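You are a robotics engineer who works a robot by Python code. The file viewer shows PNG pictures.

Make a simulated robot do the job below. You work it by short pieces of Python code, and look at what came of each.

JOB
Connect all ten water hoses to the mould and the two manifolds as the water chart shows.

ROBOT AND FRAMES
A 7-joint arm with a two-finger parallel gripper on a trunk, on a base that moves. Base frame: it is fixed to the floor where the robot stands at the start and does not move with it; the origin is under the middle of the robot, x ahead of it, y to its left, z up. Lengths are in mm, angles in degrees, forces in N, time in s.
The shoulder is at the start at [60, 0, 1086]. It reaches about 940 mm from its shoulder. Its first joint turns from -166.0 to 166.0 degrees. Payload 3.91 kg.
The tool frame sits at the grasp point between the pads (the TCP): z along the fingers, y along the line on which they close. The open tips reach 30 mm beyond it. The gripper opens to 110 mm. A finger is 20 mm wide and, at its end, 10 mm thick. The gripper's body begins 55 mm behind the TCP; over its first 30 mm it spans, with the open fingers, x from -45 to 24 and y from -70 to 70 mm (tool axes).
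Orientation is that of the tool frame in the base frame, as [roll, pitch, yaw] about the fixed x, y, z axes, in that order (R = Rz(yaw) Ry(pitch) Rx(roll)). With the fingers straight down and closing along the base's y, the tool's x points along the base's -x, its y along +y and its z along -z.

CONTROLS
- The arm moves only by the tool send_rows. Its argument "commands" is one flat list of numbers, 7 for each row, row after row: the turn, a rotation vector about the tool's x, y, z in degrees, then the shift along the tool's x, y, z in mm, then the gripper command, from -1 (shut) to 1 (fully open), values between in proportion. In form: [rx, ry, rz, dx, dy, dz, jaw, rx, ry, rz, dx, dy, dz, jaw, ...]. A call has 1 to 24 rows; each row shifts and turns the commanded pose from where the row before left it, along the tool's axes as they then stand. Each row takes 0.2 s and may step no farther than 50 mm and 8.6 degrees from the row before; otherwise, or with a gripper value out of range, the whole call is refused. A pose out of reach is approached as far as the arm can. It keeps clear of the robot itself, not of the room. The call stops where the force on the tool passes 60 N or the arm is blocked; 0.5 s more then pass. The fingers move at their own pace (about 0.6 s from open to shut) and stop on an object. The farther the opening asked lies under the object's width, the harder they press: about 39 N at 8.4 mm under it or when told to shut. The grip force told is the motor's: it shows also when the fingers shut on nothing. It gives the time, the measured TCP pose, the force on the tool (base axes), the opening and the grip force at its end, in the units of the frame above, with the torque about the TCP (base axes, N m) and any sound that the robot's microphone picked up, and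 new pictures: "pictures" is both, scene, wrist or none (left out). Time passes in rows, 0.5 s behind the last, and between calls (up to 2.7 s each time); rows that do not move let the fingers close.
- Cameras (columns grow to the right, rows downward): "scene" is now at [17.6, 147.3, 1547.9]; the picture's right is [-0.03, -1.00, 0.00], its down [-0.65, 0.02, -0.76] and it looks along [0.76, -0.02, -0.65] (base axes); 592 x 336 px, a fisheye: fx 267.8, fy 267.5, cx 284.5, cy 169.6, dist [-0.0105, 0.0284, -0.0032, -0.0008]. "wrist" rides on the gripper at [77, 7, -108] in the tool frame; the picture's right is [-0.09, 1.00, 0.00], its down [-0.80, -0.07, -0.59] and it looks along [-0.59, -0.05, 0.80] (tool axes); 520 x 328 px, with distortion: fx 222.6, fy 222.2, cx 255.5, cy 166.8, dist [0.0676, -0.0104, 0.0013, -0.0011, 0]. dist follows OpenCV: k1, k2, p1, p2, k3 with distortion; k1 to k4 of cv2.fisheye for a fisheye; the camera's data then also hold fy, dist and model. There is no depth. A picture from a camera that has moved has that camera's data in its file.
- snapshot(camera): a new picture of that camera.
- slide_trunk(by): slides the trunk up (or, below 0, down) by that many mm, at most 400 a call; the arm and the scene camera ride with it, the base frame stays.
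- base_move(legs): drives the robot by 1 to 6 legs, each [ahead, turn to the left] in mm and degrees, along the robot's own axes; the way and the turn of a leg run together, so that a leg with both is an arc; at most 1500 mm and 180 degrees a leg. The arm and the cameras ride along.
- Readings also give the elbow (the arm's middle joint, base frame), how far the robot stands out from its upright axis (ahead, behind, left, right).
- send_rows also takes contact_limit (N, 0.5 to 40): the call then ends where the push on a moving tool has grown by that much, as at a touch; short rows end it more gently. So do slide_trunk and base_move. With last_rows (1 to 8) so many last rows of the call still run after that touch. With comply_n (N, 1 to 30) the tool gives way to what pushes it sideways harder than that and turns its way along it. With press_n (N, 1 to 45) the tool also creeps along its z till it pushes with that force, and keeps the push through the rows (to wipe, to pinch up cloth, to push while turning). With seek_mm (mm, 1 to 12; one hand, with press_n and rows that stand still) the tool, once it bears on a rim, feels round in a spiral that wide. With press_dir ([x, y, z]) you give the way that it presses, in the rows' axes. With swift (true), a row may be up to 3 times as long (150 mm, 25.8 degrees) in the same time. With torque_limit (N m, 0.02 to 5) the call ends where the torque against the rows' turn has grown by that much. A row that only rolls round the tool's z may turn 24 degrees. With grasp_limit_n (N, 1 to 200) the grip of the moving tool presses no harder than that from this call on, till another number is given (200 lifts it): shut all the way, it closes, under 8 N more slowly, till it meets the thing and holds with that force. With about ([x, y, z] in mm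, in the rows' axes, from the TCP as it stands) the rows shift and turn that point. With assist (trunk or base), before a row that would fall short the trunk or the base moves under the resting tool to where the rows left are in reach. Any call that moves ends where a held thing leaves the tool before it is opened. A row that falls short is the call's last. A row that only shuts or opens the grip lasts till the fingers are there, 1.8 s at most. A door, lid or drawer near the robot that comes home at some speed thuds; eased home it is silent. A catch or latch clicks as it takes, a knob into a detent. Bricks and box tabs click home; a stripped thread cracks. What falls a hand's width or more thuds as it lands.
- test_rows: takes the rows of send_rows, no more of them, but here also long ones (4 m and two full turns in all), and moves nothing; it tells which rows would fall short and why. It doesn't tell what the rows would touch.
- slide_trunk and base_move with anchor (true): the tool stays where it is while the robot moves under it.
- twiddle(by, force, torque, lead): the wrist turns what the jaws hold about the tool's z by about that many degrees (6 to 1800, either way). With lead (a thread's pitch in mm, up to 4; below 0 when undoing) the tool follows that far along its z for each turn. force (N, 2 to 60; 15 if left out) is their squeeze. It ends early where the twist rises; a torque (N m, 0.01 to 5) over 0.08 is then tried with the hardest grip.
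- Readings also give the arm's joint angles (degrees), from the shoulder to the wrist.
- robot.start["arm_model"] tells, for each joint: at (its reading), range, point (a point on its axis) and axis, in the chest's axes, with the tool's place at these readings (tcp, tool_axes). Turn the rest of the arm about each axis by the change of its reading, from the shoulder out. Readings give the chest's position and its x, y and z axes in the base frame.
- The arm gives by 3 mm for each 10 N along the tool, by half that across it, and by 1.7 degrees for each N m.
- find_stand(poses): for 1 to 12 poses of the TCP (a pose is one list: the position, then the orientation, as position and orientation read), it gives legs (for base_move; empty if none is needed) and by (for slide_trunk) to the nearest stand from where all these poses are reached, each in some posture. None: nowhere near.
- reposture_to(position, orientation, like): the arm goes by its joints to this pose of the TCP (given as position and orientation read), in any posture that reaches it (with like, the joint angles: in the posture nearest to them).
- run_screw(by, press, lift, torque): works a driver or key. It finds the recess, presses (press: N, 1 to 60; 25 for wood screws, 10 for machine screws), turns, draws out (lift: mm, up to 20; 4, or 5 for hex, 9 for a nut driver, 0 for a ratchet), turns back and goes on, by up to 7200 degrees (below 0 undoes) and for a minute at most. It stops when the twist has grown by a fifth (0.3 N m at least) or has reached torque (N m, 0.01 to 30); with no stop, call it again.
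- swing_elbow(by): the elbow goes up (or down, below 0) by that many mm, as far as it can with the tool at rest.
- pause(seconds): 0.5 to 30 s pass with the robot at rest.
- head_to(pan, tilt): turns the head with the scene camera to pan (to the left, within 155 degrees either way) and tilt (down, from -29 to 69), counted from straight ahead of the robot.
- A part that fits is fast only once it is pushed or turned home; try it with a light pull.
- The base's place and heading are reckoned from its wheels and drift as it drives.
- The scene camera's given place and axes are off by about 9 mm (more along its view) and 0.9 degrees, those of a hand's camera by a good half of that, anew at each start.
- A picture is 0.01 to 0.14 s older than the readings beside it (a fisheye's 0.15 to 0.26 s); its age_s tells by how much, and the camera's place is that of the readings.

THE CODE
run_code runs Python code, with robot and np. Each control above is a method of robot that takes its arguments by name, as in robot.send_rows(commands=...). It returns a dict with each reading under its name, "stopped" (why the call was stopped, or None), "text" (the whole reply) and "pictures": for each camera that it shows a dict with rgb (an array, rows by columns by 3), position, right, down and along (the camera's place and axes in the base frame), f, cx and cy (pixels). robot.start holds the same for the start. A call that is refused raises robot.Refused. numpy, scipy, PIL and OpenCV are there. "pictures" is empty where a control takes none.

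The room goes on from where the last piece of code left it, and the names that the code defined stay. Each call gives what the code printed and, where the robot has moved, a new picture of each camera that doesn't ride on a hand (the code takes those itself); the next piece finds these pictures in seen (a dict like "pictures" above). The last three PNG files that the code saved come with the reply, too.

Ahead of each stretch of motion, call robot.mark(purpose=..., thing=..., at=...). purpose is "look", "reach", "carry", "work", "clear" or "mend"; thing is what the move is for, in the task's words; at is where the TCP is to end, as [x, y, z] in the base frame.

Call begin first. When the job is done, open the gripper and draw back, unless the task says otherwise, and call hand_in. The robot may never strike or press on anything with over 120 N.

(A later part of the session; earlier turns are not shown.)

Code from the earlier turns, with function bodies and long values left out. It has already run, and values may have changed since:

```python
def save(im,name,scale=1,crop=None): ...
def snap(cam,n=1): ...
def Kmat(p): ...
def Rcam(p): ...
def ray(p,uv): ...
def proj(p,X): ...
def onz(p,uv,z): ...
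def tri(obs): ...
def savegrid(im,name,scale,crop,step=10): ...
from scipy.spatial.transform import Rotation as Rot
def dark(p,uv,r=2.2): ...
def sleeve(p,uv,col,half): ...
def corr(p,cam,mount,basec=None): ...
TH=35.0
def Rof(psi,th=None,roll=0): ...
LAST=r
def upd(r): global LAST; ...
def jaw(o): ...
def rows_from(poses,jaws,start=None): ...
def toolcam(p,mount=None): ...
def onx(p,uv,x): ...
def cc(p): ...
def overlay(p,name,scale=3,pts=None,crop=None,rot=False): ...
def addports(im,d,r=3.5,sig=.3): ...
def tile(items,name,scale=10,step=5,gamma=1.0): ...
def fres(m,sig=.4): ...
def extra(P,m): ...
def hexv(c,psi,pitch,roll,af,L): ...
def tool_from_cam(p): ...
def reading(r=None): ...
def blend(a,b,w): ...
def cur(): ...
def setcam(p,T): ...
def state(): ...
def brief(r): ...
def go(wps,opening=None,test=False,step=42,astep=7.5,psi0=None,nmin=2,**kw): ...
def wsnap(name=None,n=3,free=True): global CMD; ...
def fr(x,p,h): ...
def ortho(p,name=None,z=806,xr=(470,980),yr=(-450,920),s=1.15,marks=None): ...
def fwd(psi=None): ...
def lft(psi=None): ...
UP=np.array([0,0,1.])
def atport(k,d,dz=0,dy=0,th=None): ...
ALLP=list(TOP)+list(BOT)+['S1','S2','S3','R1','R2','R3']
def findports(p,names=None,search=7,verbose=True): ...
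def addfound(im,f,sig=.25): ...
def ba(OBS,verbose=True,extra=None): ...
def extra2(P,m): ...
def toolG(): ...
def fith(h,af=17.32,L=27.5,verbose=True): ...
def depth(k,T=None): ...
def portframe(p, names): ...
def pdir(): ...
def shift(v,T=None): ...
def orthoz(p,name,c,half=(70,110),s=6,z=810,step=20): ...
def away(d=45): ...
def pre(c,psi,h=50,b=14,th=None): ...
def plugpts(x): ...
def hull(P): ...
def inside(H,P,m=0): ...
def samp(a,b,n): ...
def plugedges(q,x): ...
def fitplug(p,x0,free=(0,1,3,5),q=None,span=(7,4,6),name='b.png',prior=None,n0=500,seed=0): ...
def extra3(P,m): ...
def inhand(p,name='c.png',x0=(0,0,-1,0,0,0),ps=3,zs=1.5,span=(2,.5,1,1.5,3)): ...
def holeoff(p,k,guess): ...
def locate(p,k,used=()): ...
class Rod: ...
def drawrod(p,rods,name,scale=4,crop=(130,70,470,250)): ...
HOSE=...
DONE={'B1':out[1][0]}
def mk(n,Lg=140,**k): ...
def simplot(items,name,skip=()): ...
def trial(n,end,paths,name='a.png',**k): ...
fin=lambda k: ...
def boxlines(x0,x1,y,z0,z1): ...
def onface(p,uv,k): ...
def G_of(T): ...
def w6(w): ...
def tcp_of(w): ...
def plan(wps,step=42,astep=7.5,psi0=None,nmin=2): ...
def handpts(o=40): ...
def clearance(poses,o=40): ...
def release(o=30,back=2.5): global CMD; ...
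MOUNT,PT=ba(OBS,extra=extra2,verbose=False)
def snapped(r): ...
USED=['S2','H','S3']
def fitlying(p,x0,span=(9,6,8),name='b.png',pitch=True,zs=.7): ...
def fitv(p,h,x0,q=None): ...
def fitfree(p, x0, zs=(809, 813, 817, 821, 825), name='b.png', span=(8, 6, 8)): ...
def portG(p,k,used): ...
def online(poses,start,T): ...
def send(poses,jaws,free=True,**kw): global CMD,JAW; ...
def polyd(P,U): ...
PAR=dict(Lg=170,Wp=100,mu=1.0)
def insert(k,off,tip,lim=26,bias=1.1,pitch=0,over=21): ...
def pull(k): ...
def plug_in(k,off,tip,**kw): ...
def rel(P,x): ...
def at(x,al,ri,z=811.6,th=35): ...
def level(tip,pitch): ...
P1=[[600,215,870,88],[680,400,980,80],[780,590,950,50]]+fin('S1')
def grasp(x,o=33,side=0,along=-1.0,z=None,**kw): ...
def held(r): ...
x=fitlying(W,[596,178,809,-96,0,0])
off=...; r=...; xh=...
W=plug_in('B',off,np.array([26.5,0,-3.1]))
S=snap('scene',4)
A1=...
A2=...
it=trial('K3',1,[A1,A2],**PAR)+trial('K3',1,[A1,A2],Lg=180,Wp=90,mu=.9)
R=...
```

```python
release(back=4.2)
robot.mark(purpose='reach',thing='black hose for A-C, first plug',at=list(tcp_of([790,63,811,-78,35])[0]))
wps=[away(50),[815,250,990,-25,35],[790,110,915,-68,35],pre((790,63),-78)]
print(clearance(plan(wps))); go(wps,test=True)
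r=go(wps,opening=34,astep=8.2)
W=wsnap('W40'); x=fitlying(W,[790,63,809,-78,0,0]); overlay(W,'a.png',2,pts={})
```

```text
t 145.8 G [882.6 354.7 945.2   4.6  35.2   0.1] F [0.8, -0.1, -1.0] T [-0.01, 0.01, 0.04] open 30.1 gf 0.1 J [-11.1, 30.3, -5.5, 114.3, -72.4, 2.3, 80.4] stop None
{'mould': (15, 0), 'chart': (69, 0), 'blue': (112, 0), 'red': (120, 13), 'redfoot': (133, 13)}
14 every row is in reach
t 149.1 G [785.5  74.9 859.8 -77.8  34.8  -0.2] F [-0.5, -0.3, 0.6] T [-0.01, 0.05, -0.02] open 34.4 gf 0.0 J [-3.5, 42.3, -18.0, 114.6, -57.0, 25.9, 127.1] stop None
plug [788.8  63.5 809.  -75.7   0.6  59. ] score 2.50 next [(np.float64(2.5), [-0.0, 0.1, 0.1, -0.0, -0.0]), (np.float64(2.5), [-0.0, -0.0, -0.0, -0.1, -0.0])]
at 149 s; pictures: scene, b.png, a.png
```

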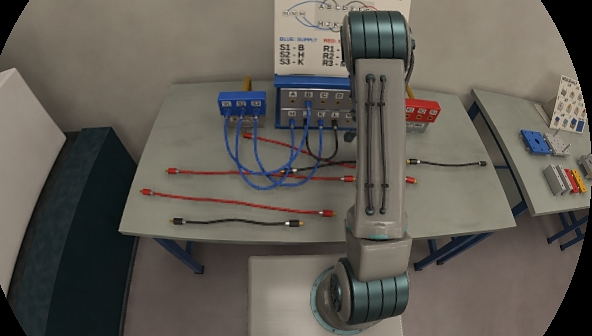

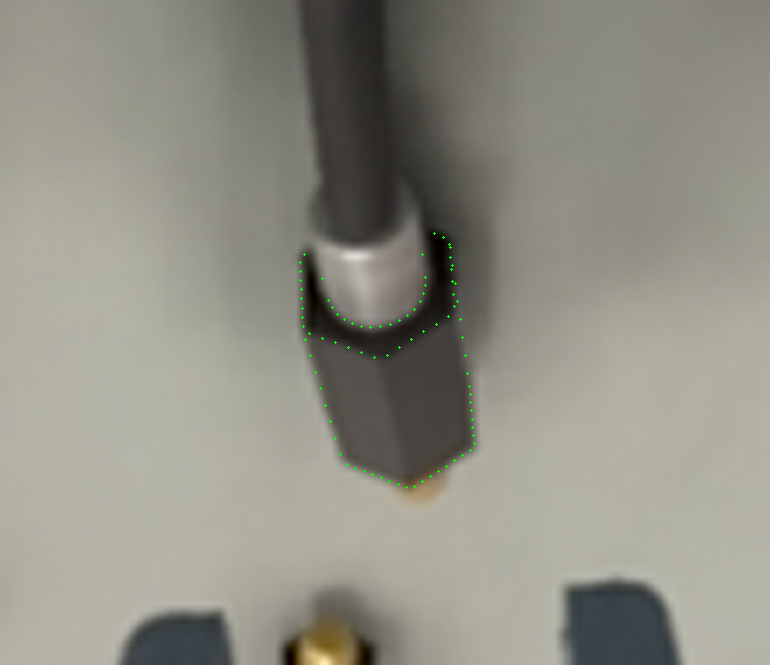

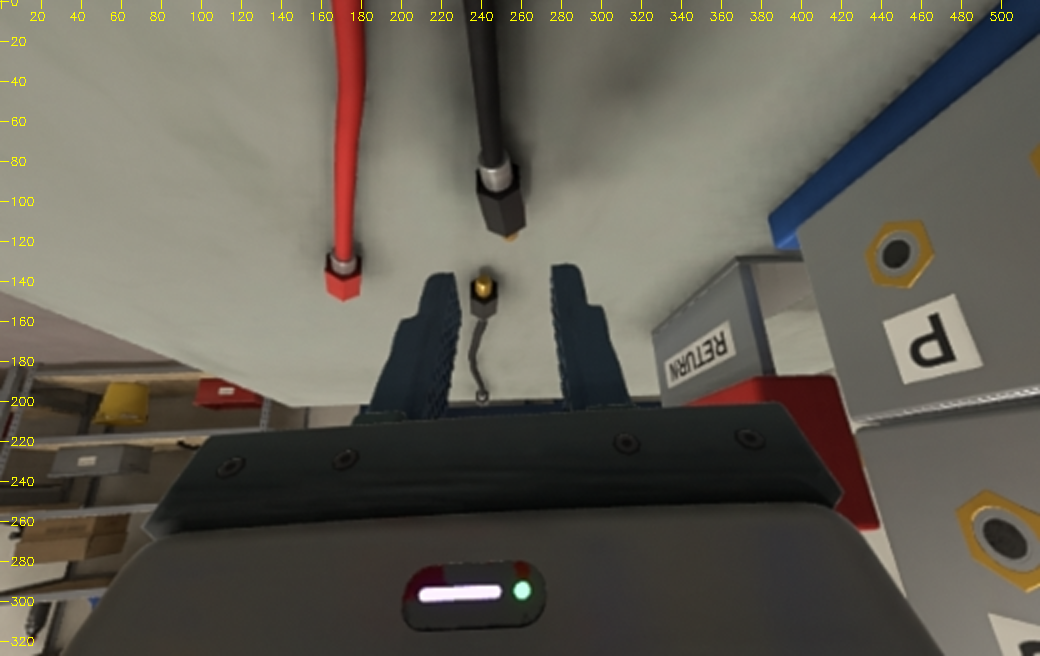

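```python
r=grasp(x)
W=wsnap('W41',free=False); xh,tip=inhand(W,'c.png',x0=(0,0,-1.5,0,0,0),zs=2)
if held(r):
    robot.mark(purpose='carry',thing='black hose to A',at=list(tcp_of(atport('A',14))[0]))
    r=go([[797,25,850,-76],[812,-60,895,-76],[815,-85,975,-74]],step=32)
    S=snap('scene',3); ortho(S,'a.png')
```

```text
t 150.8 G [789.6  64.9 810.8 -75.6  35.    0.1] F [-0.1, 0.4, -0.3] T [-0.02, -0.01, 0.0] open 19.3 gf 38.3 J [-5.9, 50.1, -22.6, 113.4, -63.2, 18.3, 134.8] stop None
   > mean force: [-0.18, -0.04, -0.01]
plug [-0.1 -0.1 -1.9 -0.3 -0.4 58.8] score 2.09 next [(np.float64(2.09), [-0.1, 0.1, -0.0, 0.0, 0.1]), (np.float64(2.09), [-0.1, 0.0, 0.1, -0.0, 0.2])]
   tip in hand [27.4 -0.3 -2.1]
t 153.1 G [815.7 -83.8 976.9 -74.4  35.    0. ] F [-0.2, -0.3, -0.4] T [-0.07, -0.02, -0.04] open 19.3 gf 39.4 J [23.5, 33.6, -7.1, 101.2, -48.0, 31.6, 90.5] stop None
at 153 s; pictures: scene, c.png, a.png
```

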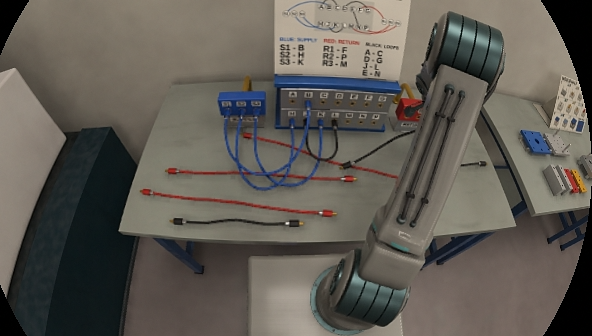

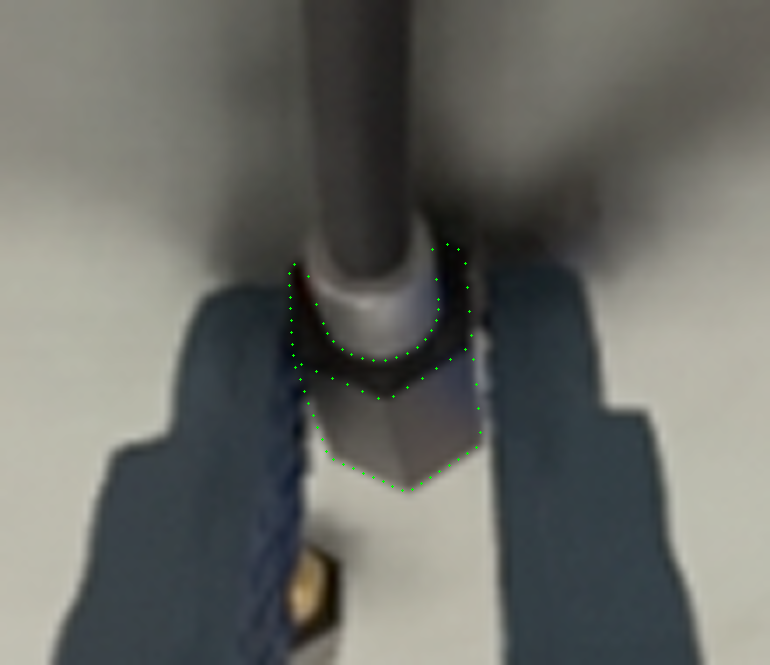

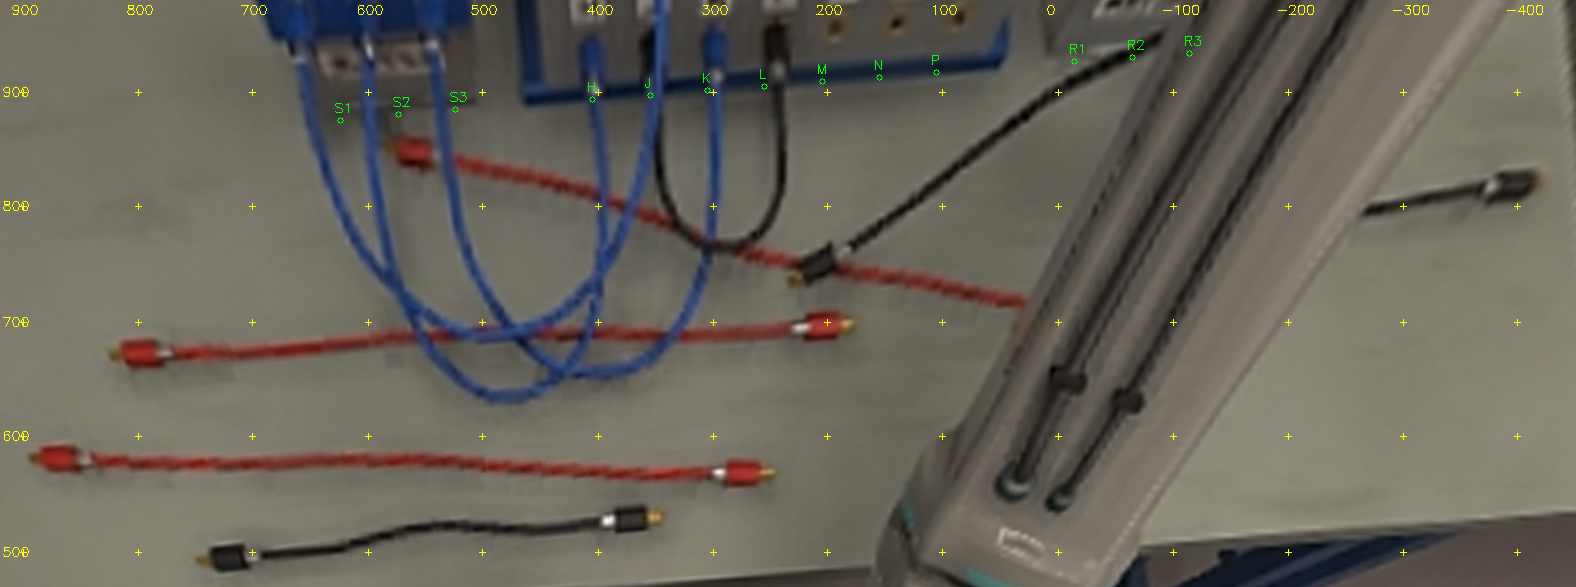

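```python
wps=[[818,-60,1085,-60],[826,90,1118,0],[832,270,1075,42],[830,385,995,42],[834,399,958,18],atport('A',54,-4)]
print(clearance(plan(wps),20)); go(wps,test=True)
r=go(wps,astep=8.2,step=45)
W=wsnap('W42'); xh,tip=inhand(W,x0=xh); off=locate(W,'A',USED)
S=snap('scene',4); ortho(S,'a.png')
```

```text
{'mould': (43, 26), 'chart': (71, 19), 'blue': (84, 26), 'red': (102, 0), 'redfoot': (151, 0)}
27 every row is in reach
t 159.5 G [841.1 400.3 937.7   4.8  35.2   0.2] F [0.8, 0.3, -0.2] T [-0.05, 0.0, 0.04] open 19.3 gf 38.6 J [-28.6, 29.6, -17.9, 119.9, 19.6, -2.4, -2.9] stop None
plug [-1.9 -0.2 -1.8 -1.1 -1.   1.3] score 1.79 next [(np.float64(1.79), [0.1, -0.0, -0.0, 0.0, 0.1]), (np.float64(1.79), [0.2, -0.0, -0.1, 0.0, 0.1])]
   tip in hand [25.5 -0.7 -2.3]
others ['A', 'C', 'D', 'E', 'M', 'N'] shift f,l,u [ 0.4 -0.7 -0.3] pred [-0.7 -0.2] direct [-0.4 -0.4] contrast 30
   port offset f,l,u [ 0.1 -0.4 -0.3]
at 160 s; pictures: scene, c.png, a.png
```

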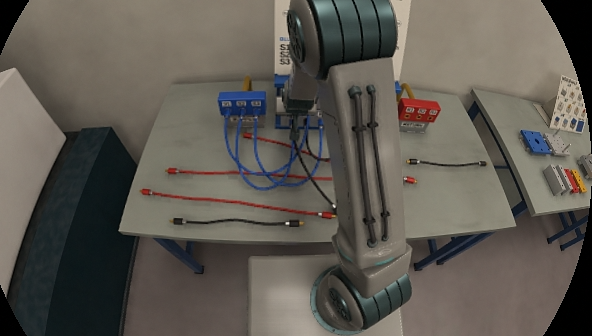

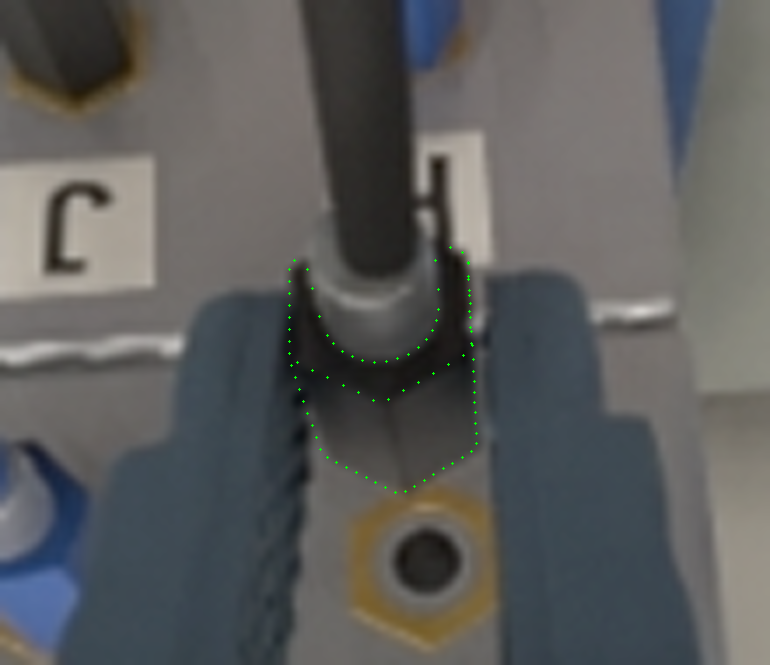

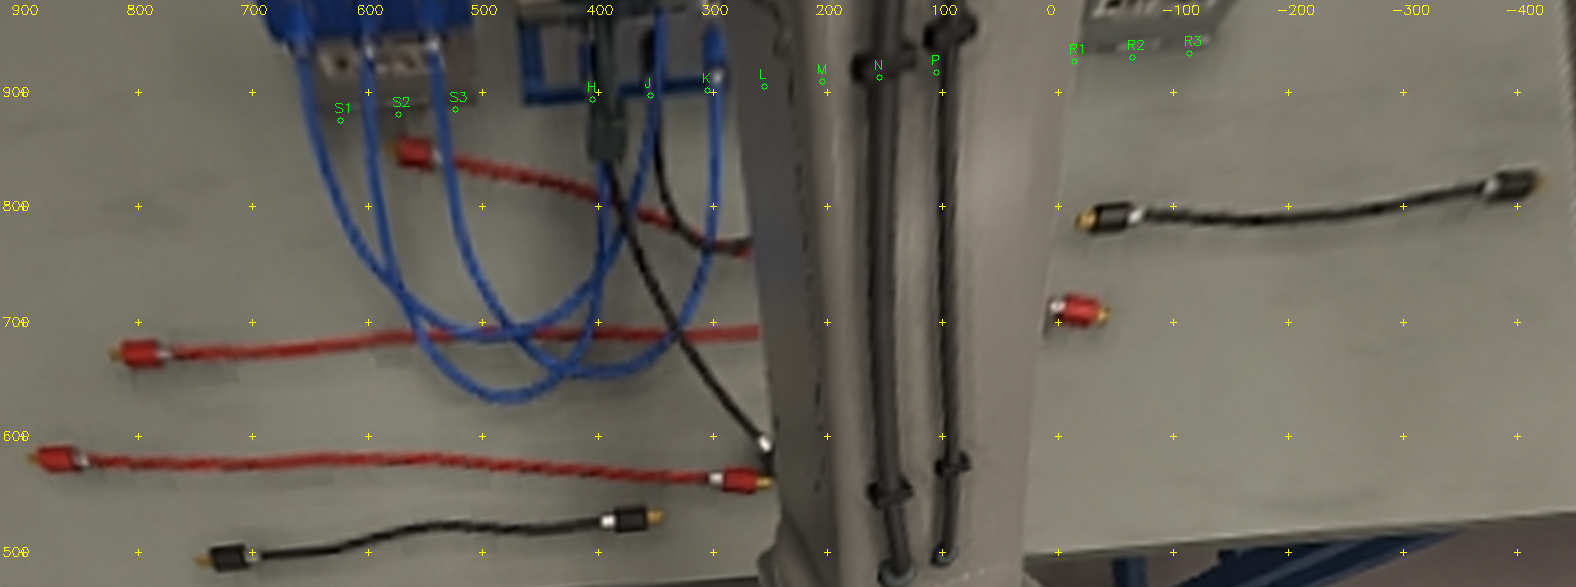

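```python
W=plug_in('A',off,np.array([26.2,0,-2.2]))
S=snap('scene',5); ortho(S,'a.png'); orthoz(S,'c.png',(590,290),half=(70,110),s=4,z=816);
```

```text
t 162.3 G [878.3 403.8 942.9   4.9  33.9   0.2] F [-19.8, -1.9, 0.6] T [-0.01, 0.35, -0.02] open 19.3 gf 39.0 J [-26.6, 33.0, -18.2, 111.2, 19.1, 4.4, -3.2] stop None
   > heard: snap
   off by [-9.7  0.2 -1.1]
aim dy,dz -0.6 3.0 now [15.2  0.5  1.6] in by 11.0 (home is about 11.5)
t 163.2 G [878.1 403.1 944.2   4.9  35.3   0.2] F [8.1, 3.2, -2.5] T [0.05, -0.06, 0.09] open 19.3 gf 39.1 J [-26.6, 32.2, -17.6, 112.9, 19.0, 1.7, -3.3] stop None
   > mean force: [7.58, 3.92, -2.94]
   off by [ 3.9  0.6 -0.2]
pull: depth 15.2 -> [15.4 -0.2  2.8]
at 163 s; pictures: scene, b.png, a.png, c.png
```

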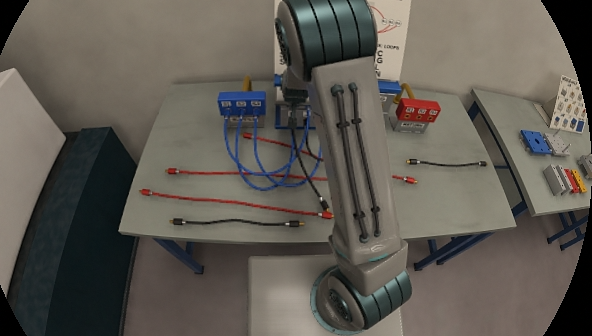

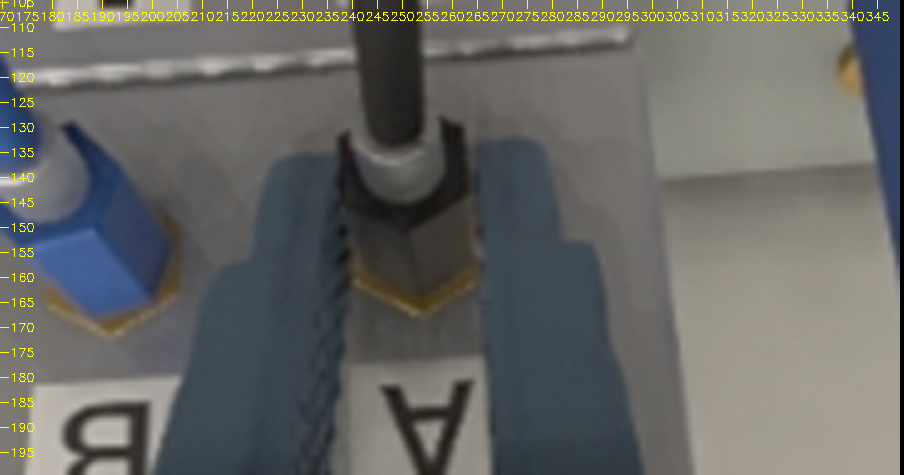

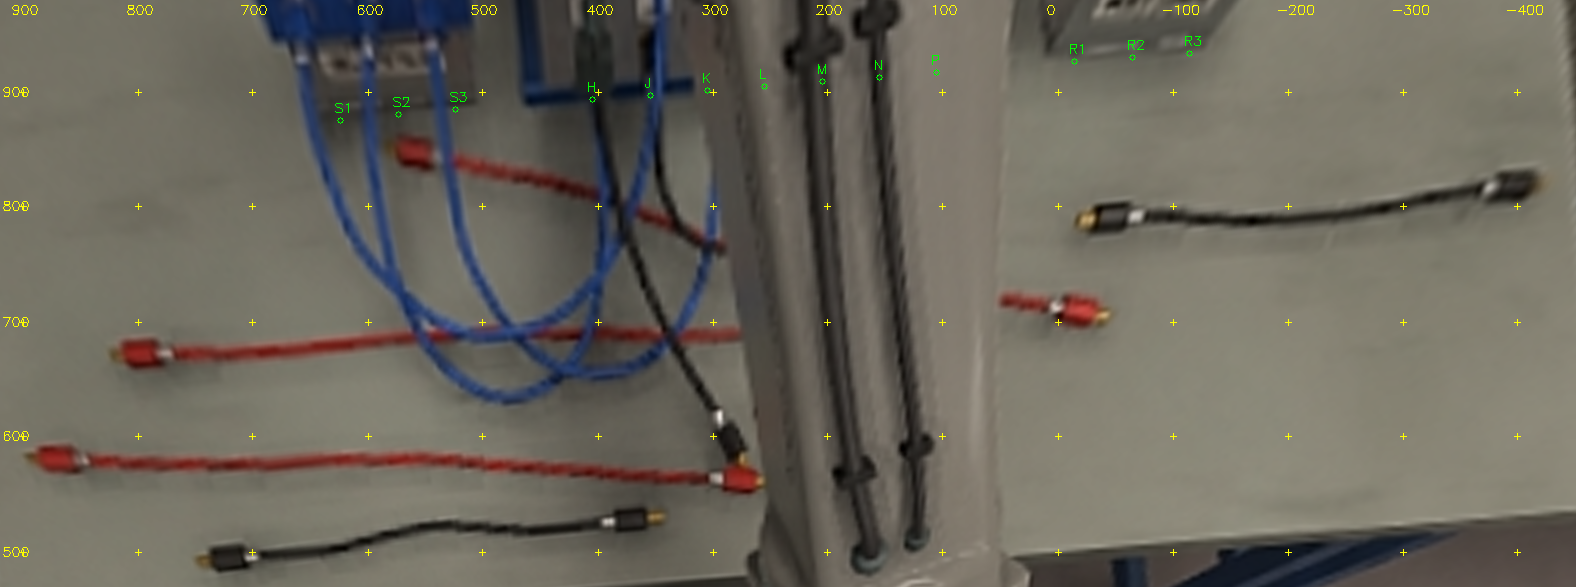

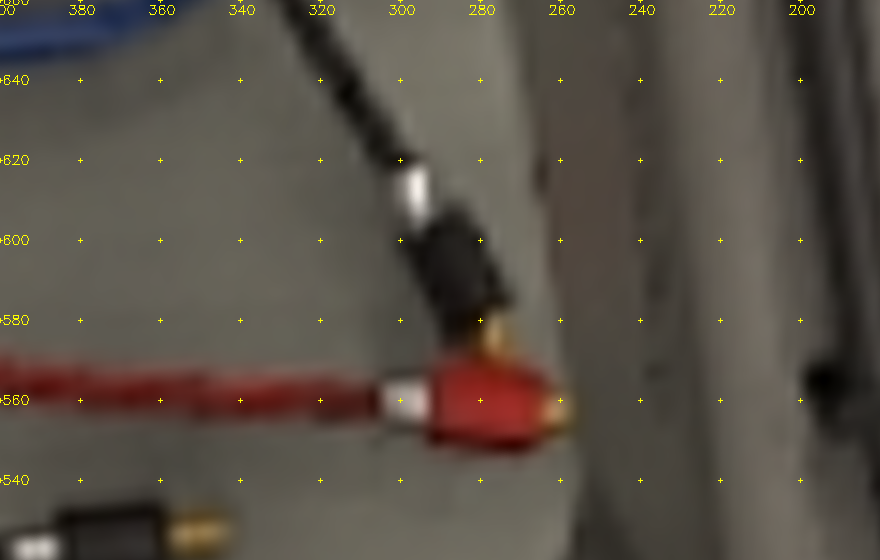

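```python
def pre3(c,psi,pitch,h=50):
    R=Rof(psi,TH+pitch); return list(np.array(c)-h*UP-0*R[:,2]+2*h*UP-8*fwd(psi))+[psi,TH+pitch]
tgt=[594,286,816]
wps=[away(50),[770,360,1010,-35,30],[650,315,950,-115,18],pre3(tgt,-147,-25)]
go(wps,test=True)
go(wps+[tgt+[-147,10]],test=True)
back=[[605,280,870,-140,14],[690,240,940,-85,28],[785,255,955,-25,35],atport('C',56,-4)]
go(wps+[tgt+[-147,10]]+back,test=True)
```

```text
24 every row is in reach
25 every row is in reach
46 every row is in reach
at 163 s; pictures: scene
```

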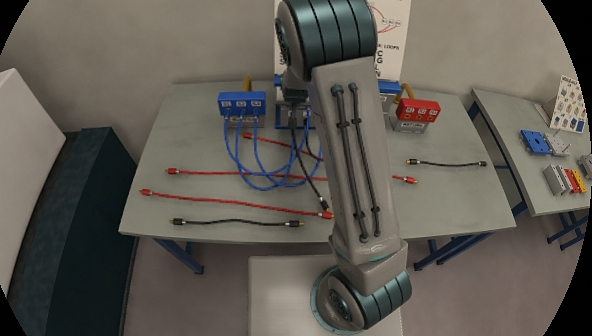

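```python
release(back=3.8)
robot.mark(purpose='reach',thing='black hose A-C, second plug',at=list(tcp_of(tgt+[-147,10])[0]))
wps[0]=away(50)
r=go(wps,opening=34,astep=8.3)
W=wsnap('W43'); overlay(W,'a.png',2,pts={})
def fitair(p,x0,span=(8,6,8,5,8),name='b.png',ps=10,zs=6):
    pr=lambda x:.01*((x[2]-x0[2])**2/zs**2+(x[4]-x0[4])**2/ps**2)
    return fitplug(p,x0,free=(0,1,2,3,4,5),span=span,name=name,prior=pr,n0=1200)
x=fitair(W,tgt+[-147,-25,0])
```

```text
t 164.0 G [876.8 403.2 946.2   4.5  34.7   0.3] F [-1.1, -0.4, 0.7] T [0.0, 0.01, 0.05] open 30.4 gf 0.0 J [-27.3, 32.4, -18.7, 112.4, 19.3, 2.9, -2.8] stop None
t 168.8 G [ 602.   289.8  866.1 -147.1   10.1    0.3] F [-0.3, -0.1, 0.1] T [-0.03, 0.03, -0.02] open 34.1 gf 0.1 J [-64.6, 57.0, -72.7, 137.2, 64.6, 55.6, 96.8] stop None
plug [ 592.9  287.4  813.4 -142.2  -25.9   15.1] score 2.07 next [(np.float64(2.06), [2.1, 1.2, 3.5, -0.5, -0.2]), (np.float64(2.01), [4.1, 2.0, 6.4, 0.7, -0.4])]
at 169 s; pictures: scene, a.png, b.png
```

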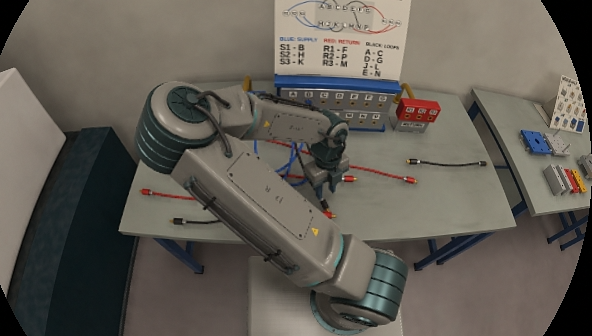

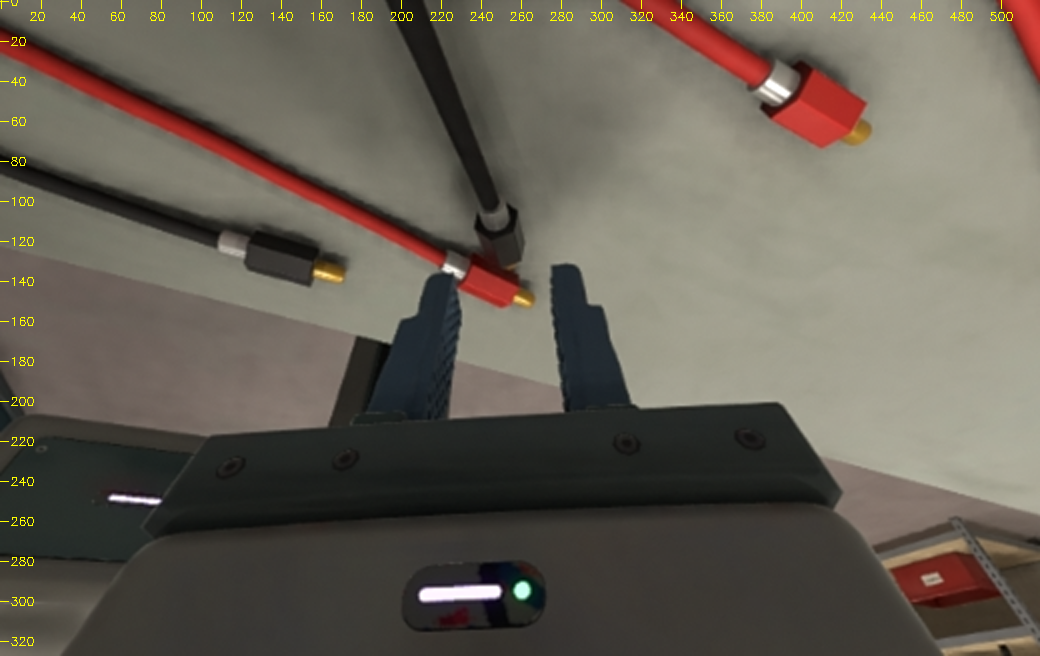

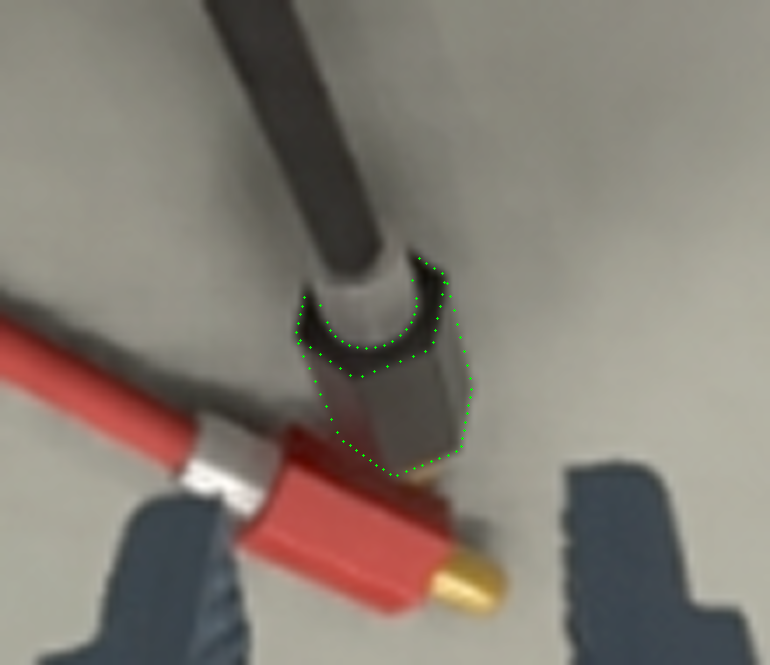

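```python
x=np.array([593.9,288.0,815,-142.3,-26,15])
r=grasp(x,z=815.3,along=-1,o=32)
W=wsnap('W44',free=False); xh,tip=inhand(W,'c.png',x0=(0,0,-1,0,0,0),zs=2.5,ps=4,span=(3,.5,1.5,1.5,4))
```

```text
t 170.4 G [ 597.6  287.4  814.3 -142.3    8.9    0.4] F [-1.0, 0.0, 0.7] T [0.03, 0.0, 0.02] open 18.5 gf 39.1 J [-60.1, 60.5, -63.0, 138.6, 76.4, 49.3, 85.3] stop None
   > mean force: [0.01, -0.31, 0.32]
plug [ 0.9  0.3  2.2 -0.3  0.9 59. ] score 1.84 next [(np.float64(1.84), [-0.0, -0.0, -0.1, -0.1, -0.2]), (np.float64(1.77), [0.5, -0.4, -0.7, -0.2, -1.6])]
   tip in hand [28.4  0.2  2.6]
at 170 s; pictures: scene, c.png
```

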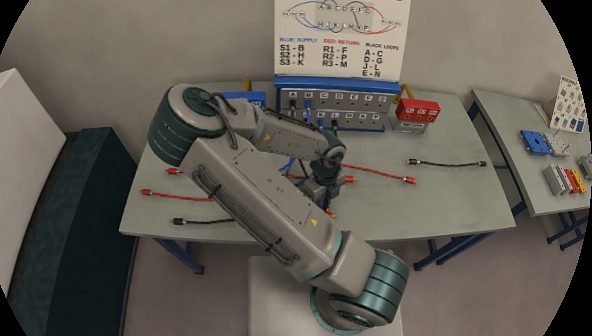

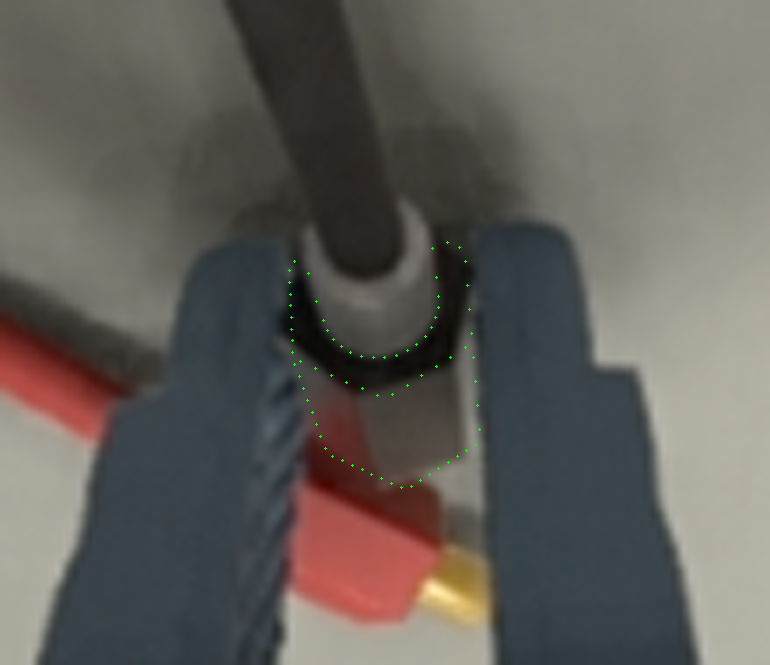

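```python
def inhand(p,name='c.png',x0=(0,0,-1,0,0,0),ps=3,zs=1.5,span=(2,.5,1,1.5,3)):
    o=LAST['opening']
    def pr(x):
        rr=(x[5]+30)%60-30
        return .01*((x[1]-.1)**2/.5**2+(x[3])**2/1.2**2+(x[0]-x0[0])**2/2.5**2+(x[4]-x0[4])**2/ps**2+(x[2]-x0[2])**2/zs**2+(20*np.cos(np.radians(rr))-.6-o)**2/.35**2)
    x=fitplug(p,x0,free=(0,1,2,3,4,5),q=toolG(),span=span,name=name,prior=pr,n0=700)
    a=Rot.from_euler('ZY',[x[3],-x[4]],degrees=True).apply([1,0,0]); tip=x[:3]+a*27.5
    print('   tip in hand',tip); return x,tip
xh,tip=inhand(W,'a.png',x0=(0,0,1.5,0,0,0),zs=2.5,ps=4,span=(3,.5,1.5,1.5,4))
wps=[[605,282,870,-138,14],[685,235,945,-85,28],[785,255,958,-25,35],atport('C',54,-6)]
print(clearance(plan(wps),20))
robot.mark(purpose='carry',thing='black hose to C',at=list(tcp_of(atport('C',14))[0]))
r=go(wps,astep=8.3)
W=wsnap('W45'); xh,tip=inhand(W,x0=xh); off=locate(W,'C',USED); overlay(W,'b.png',2,pts={k:PT[k] for k in ALLP})
```

```text
plug [ 1.  -0.1  2.1 -0.7  1.3 14.2] score 1.90 next [(np.float64(1.9), [-0.0, 0.0, 0.0, -0.0, -0.0]), (np.float64(1.9), [0.1, -0.0, -0.0, -0.0, -0.0])]
   tip in hand [28.5 -0.5  2.8]
{'mould': (44, 22), 'chart': (99, 22), 'blue': (172, 22), 'red': (256, 18), 'redfoot': (284, 18)}
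t 175.0 G [847.5 302.2 935.4   4.6  35.4  -0.1] F [0.2, -1.6, -0.6] T [0.01, 0.01, 0.0] open 18.5 gf 38.8 J [-3.7, 27.3, -3.7, 123.0, -2.8, -5.7, 5.2] stop None
plug [ 0.1 -0.1  1.7 -0.8 -0.8 15.9] score 1.68 next [(np.float64(1.68), [-0.1, 0.0, 0.0, -0.0, 0.1]), (np.float64(1.68), [-0.1, 0.0, 0.0, 0.0, 0.1])]
   tip in hand [27.6 -0.5  1.4]
others ['C', 'E', 'F', 'G', 'M', 'N', 'P'] shift f,l,u [ 1.6 -0.5  0.3] pred [-0.4  0.8] direct [0.  0.5] contrast 30
   port offset f,l,u [1.1 0.  0.2]
at 175 s; pictures: scene, a.png, c.png, b.png
```

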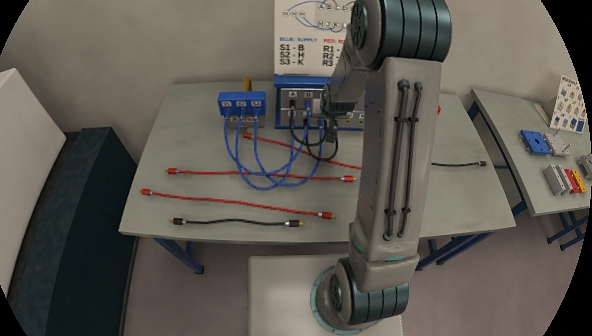

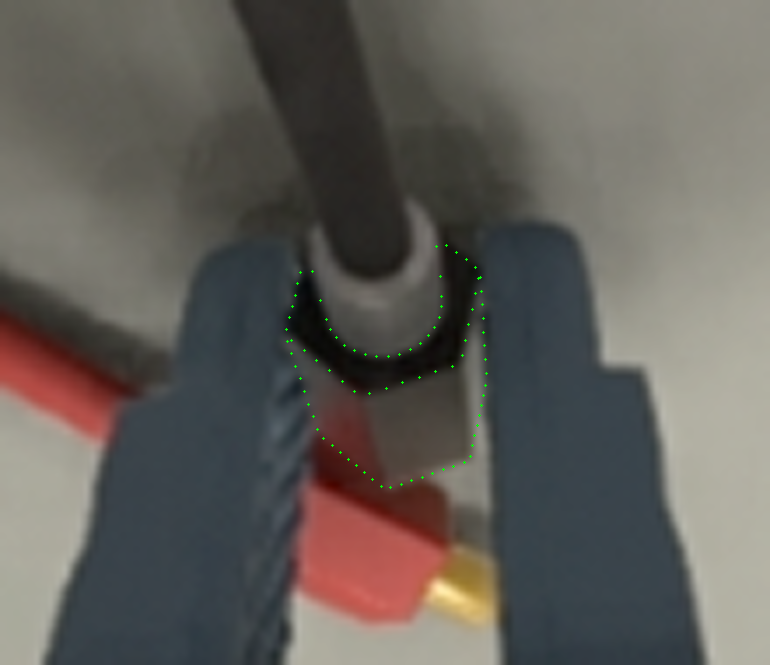

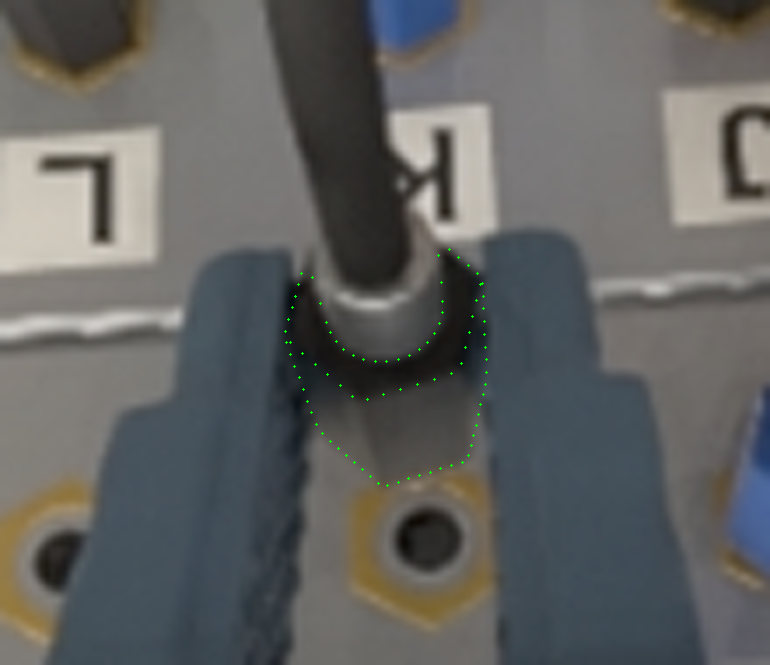

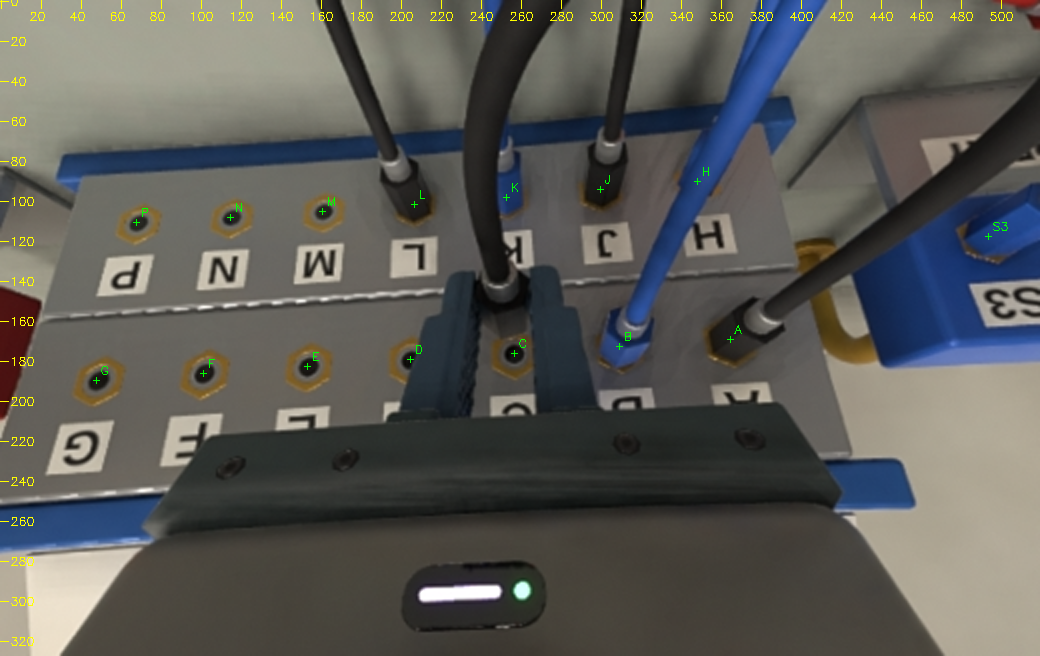

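```python
W=plug_in('C',off,np.array([27.8,0,1.6]))
S=snap('scene',5); ortho(S,'a.png');
```

```text
t 177.8 G [885.2 303.1 941.4   4.5  33.8  -0.2] F [-22.0, -1.3, -0.1] T [-0.02, 0.28, 0.02] open 18.6 gf 39.0 J [-2.1, 30.8, -2.2, 114.1, -3.2, 1.6, 5.1] stop None
   > heard: snap
   off by [-9.8 -0.8  0.6]
aim dy,dz -0.2 -0.3 now [16.  -0.3  0. ] in by 10.7 (home is about 11.5)
t 178.7 G [884.7 303.9 940.4   4.7  35.   -0.1] F [7.4, 1.1, -2.4] T [-0.03, -0.01, 0.03] open 18.6 gf 39.1 J [-2.2, 30.1, -2.4, 115.7, -3.2, -0.9, 5.1] stop None
   > mean force: [6.76, 1.41, -3.42]
   off by [ 3.8  1.  -0.7]
pull: depth 16.0 -> [16.4  0.5 -1. ]
at 179 s; pictures: scene, b.png, a.png
```

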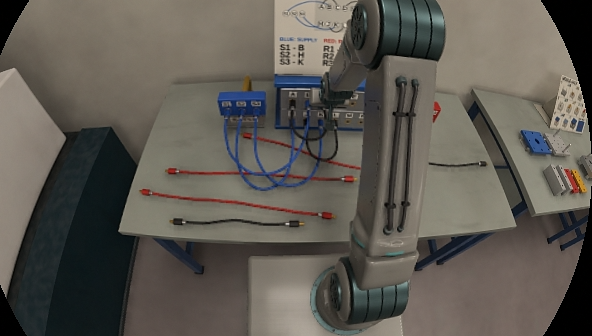

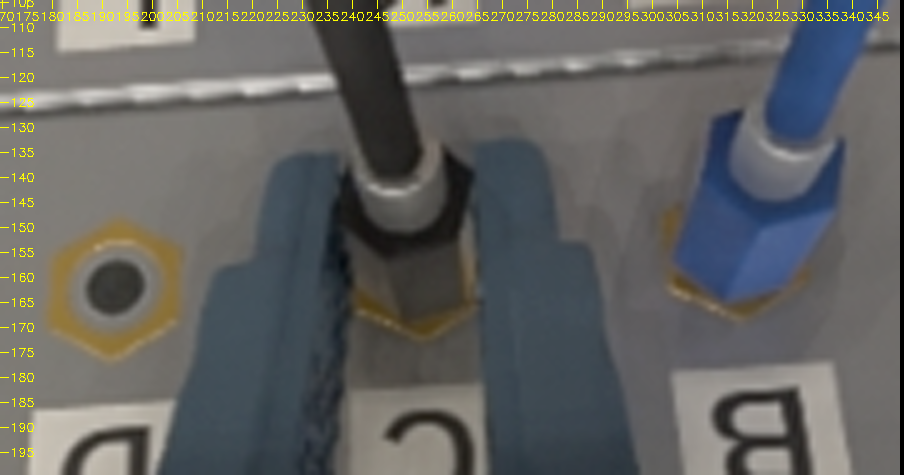

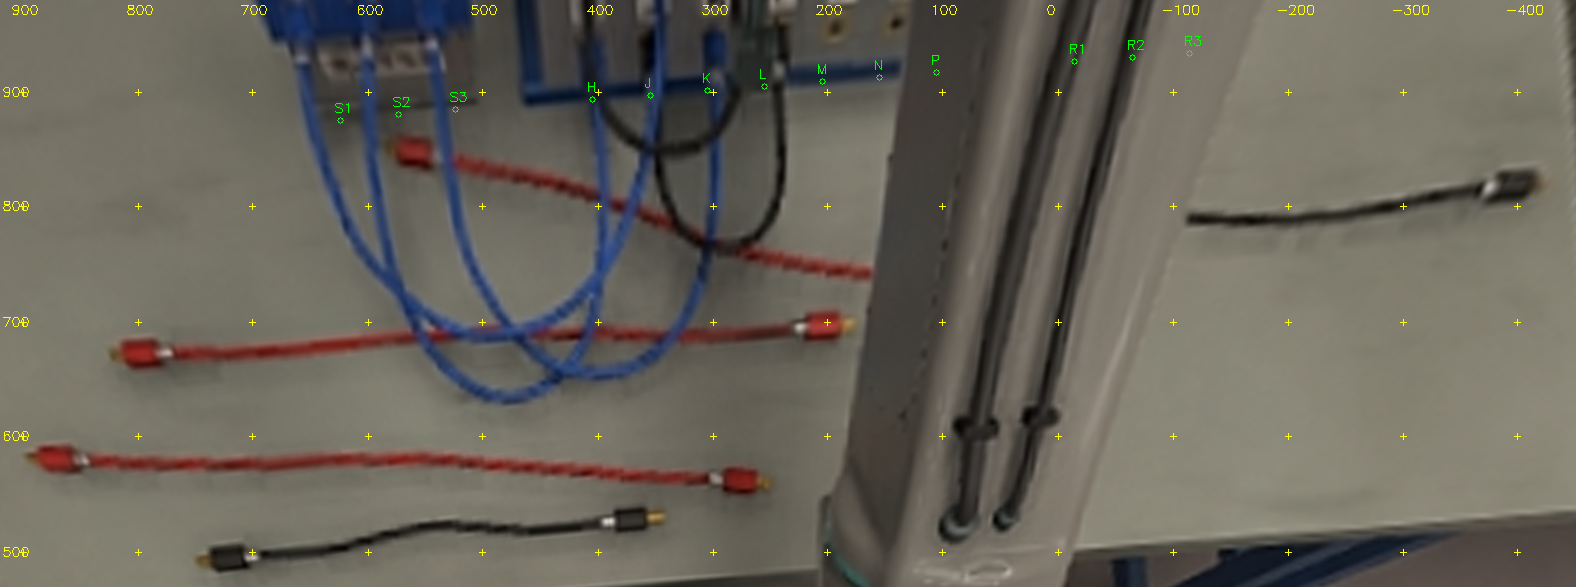

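```python
R=mk('K3',**PAR); R.run(1,A1); R.run(0,[[605,282,870,-138],[685,235,945,-85],[785,255,958,-25]]+fin('C')); DONE['K3']=R.x.copy(); HOSE.pop('K3')
HOSE['R1']=[(582,883),(579,560),(560,263)]
P1=[[708,-50,850,-100],[730,-230,900,-92],[800,-370,960,-75],[850,-260,950,-30]]+fin('R3')
P2=[[708,-50,850,-100],[740,-200,930,-90],[820,-280,1080,-60],[860,-170,1000,-10]]+fin('R3')
P3=[[708,-50,850,-100],[700,-230,900,-95],[720,-380,950,-75],[800,-280,950,-20]]+fin('R3')
P4=[[708,-50,850,-100],[700,-200,950,-95],[760,-230,1200,-60],[850,-130,1100,-10]]+fin('R3')
it=trial('R3',1,[P1,P2,P3,P4],**PAR)
```

```text
[798.2 196.5 810.   66.1   2.4] tail zmax 812 xmin 780 xmax 853
[787.1 213.3 810.   55.8   2.5] tail zmax 812 xmin 784 xmax 853
[774.7 174.5 810.   56.    2.5] tail zmax 811 xmin 766 xmax 853
[750.8 175.9 810.   52.7   2.6] tail zmax 812 xmin 754 xmax 853
at 179 s; pictures: none, as the robot has not moved
```

View /workdir/runs/start0/a.png

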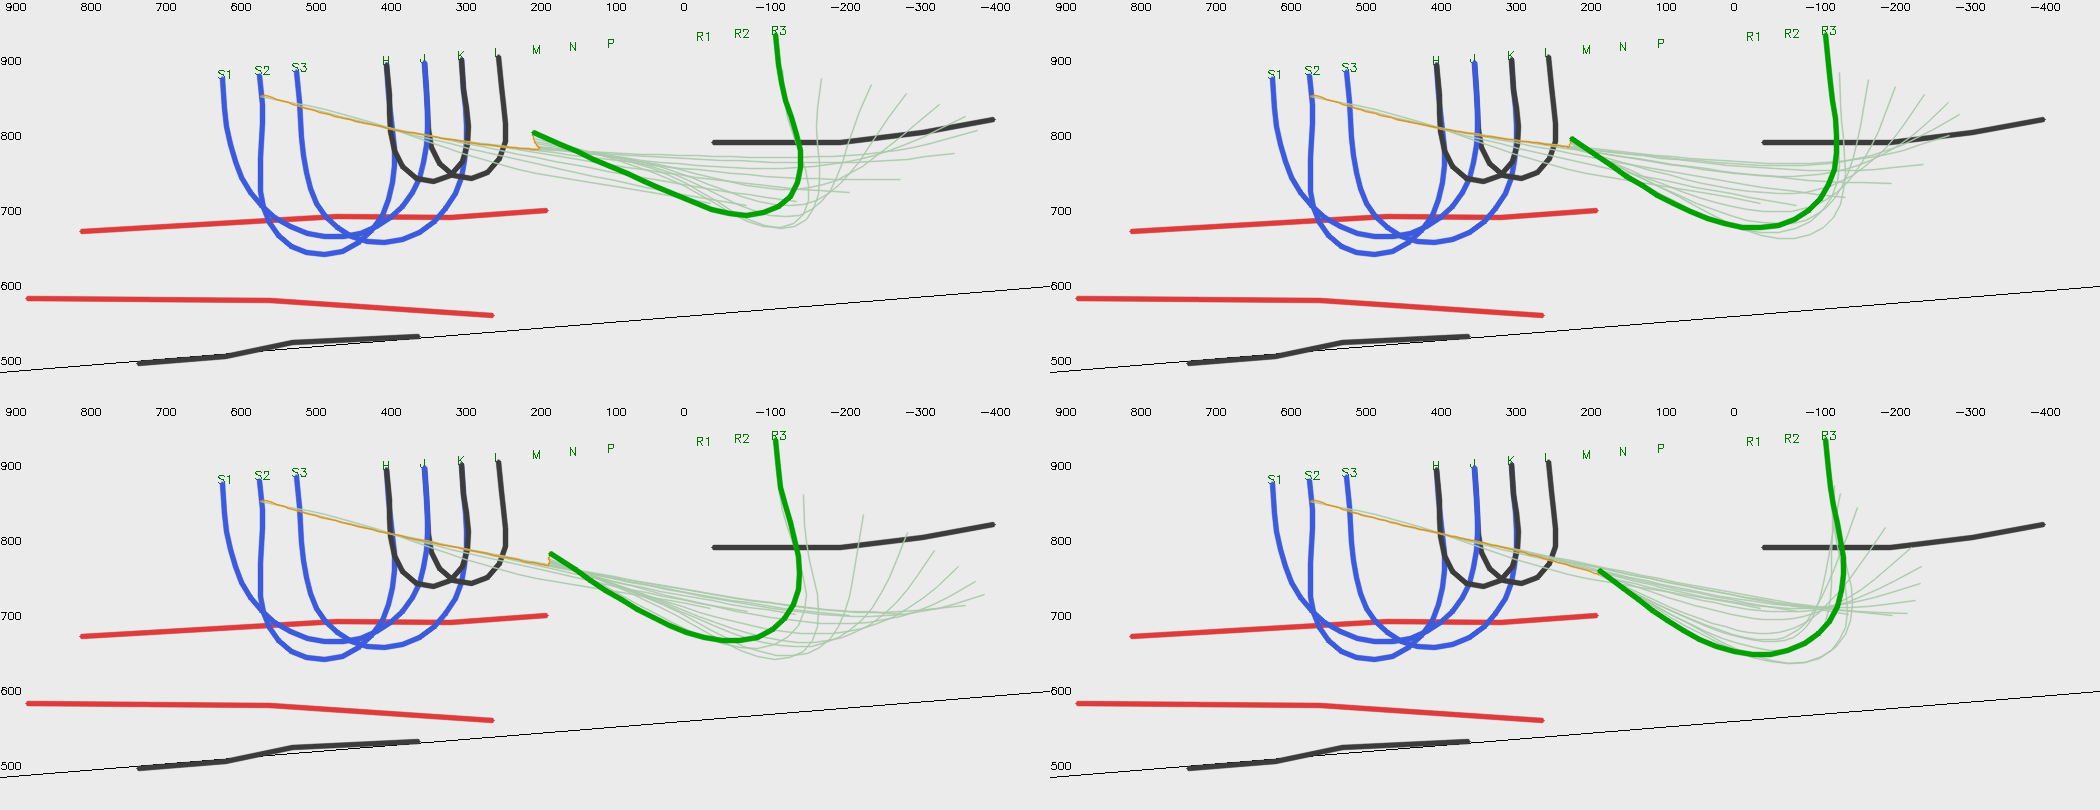

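```python
PR=[[708,-50,850,-100],[700,-220,930,-95],[715,-350,1070,-75],[790,-255,1070,-15],[862,-128,945,5]]
it=trial('R3',1,[PR+fin('R3')],**PAR)+trial('R3',1,[PR+fin('R3')],Lg=180,Wp=80,mu=.7); simplot(it,'c.png',skip=('R3',))
release(back=3.6)
robot.mark(purpose='reach',thing='red hose for R3-M, first plug',at=list(tcp_of([712,-15,811,-100,35])[0]))
wps=[away(50),[790,190,985,-35,35],[720,40,915,-90,35],pre((712,-15),-100)]
print(clearance(plan(wps))); go(wps,test=True)
r=go(wps,opening=34,astep=8.2)
W=wsnap('W46'); x=fitlying(W,[712,-15,809,-100,0,0])
```

```text
[756.5 150.6 810.   51.    2.6] tail zmax 812 xmin 757 xmax 853
[649.  223.7 810.3  78.8   3. ] tail zmax 812 xmin 662 xmax 854
t 179.5 G [883.4 302.8 940.3   4.7  35.   -0.1] F [0.5, 0.3, 0.4] T [-0.02, 0.02, -0.01] open 30.5 gf 0.0 J [-2.0, 30.1, -2.3, 115.6, -3.3, -0.8, 5.0] stop None
{'mould': (17, 0), 'chart': (72, 0), 'blue': (163, 0), 'red': (148, 17), 'redfoot': (165, 17)}
18 every row is in reach
t 183.1 G [714.6  -2.5 859.6 -99.9  34.8  -0.2] F [-0.4, -0.4, -0.4] T [0.05, -0.05, 0.04] open 34.4 gf 0.0 J [-23.7, 61.0, -59.1, 116.1, 33.6, 25.5, 59.3] stop None
plug [ 707.5  -15.7  808.8 -101.6   -0.1    0.3] score 2.35 next [(np.float64(2.35), [0.0, 0.1, 0.1, 0.0, -0.1]), (np.float64(2.35), [0.1, 0.4, 0.2, 0.0, -0.3])]
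at 183 s; pictures: scene, a.png, b.png
```

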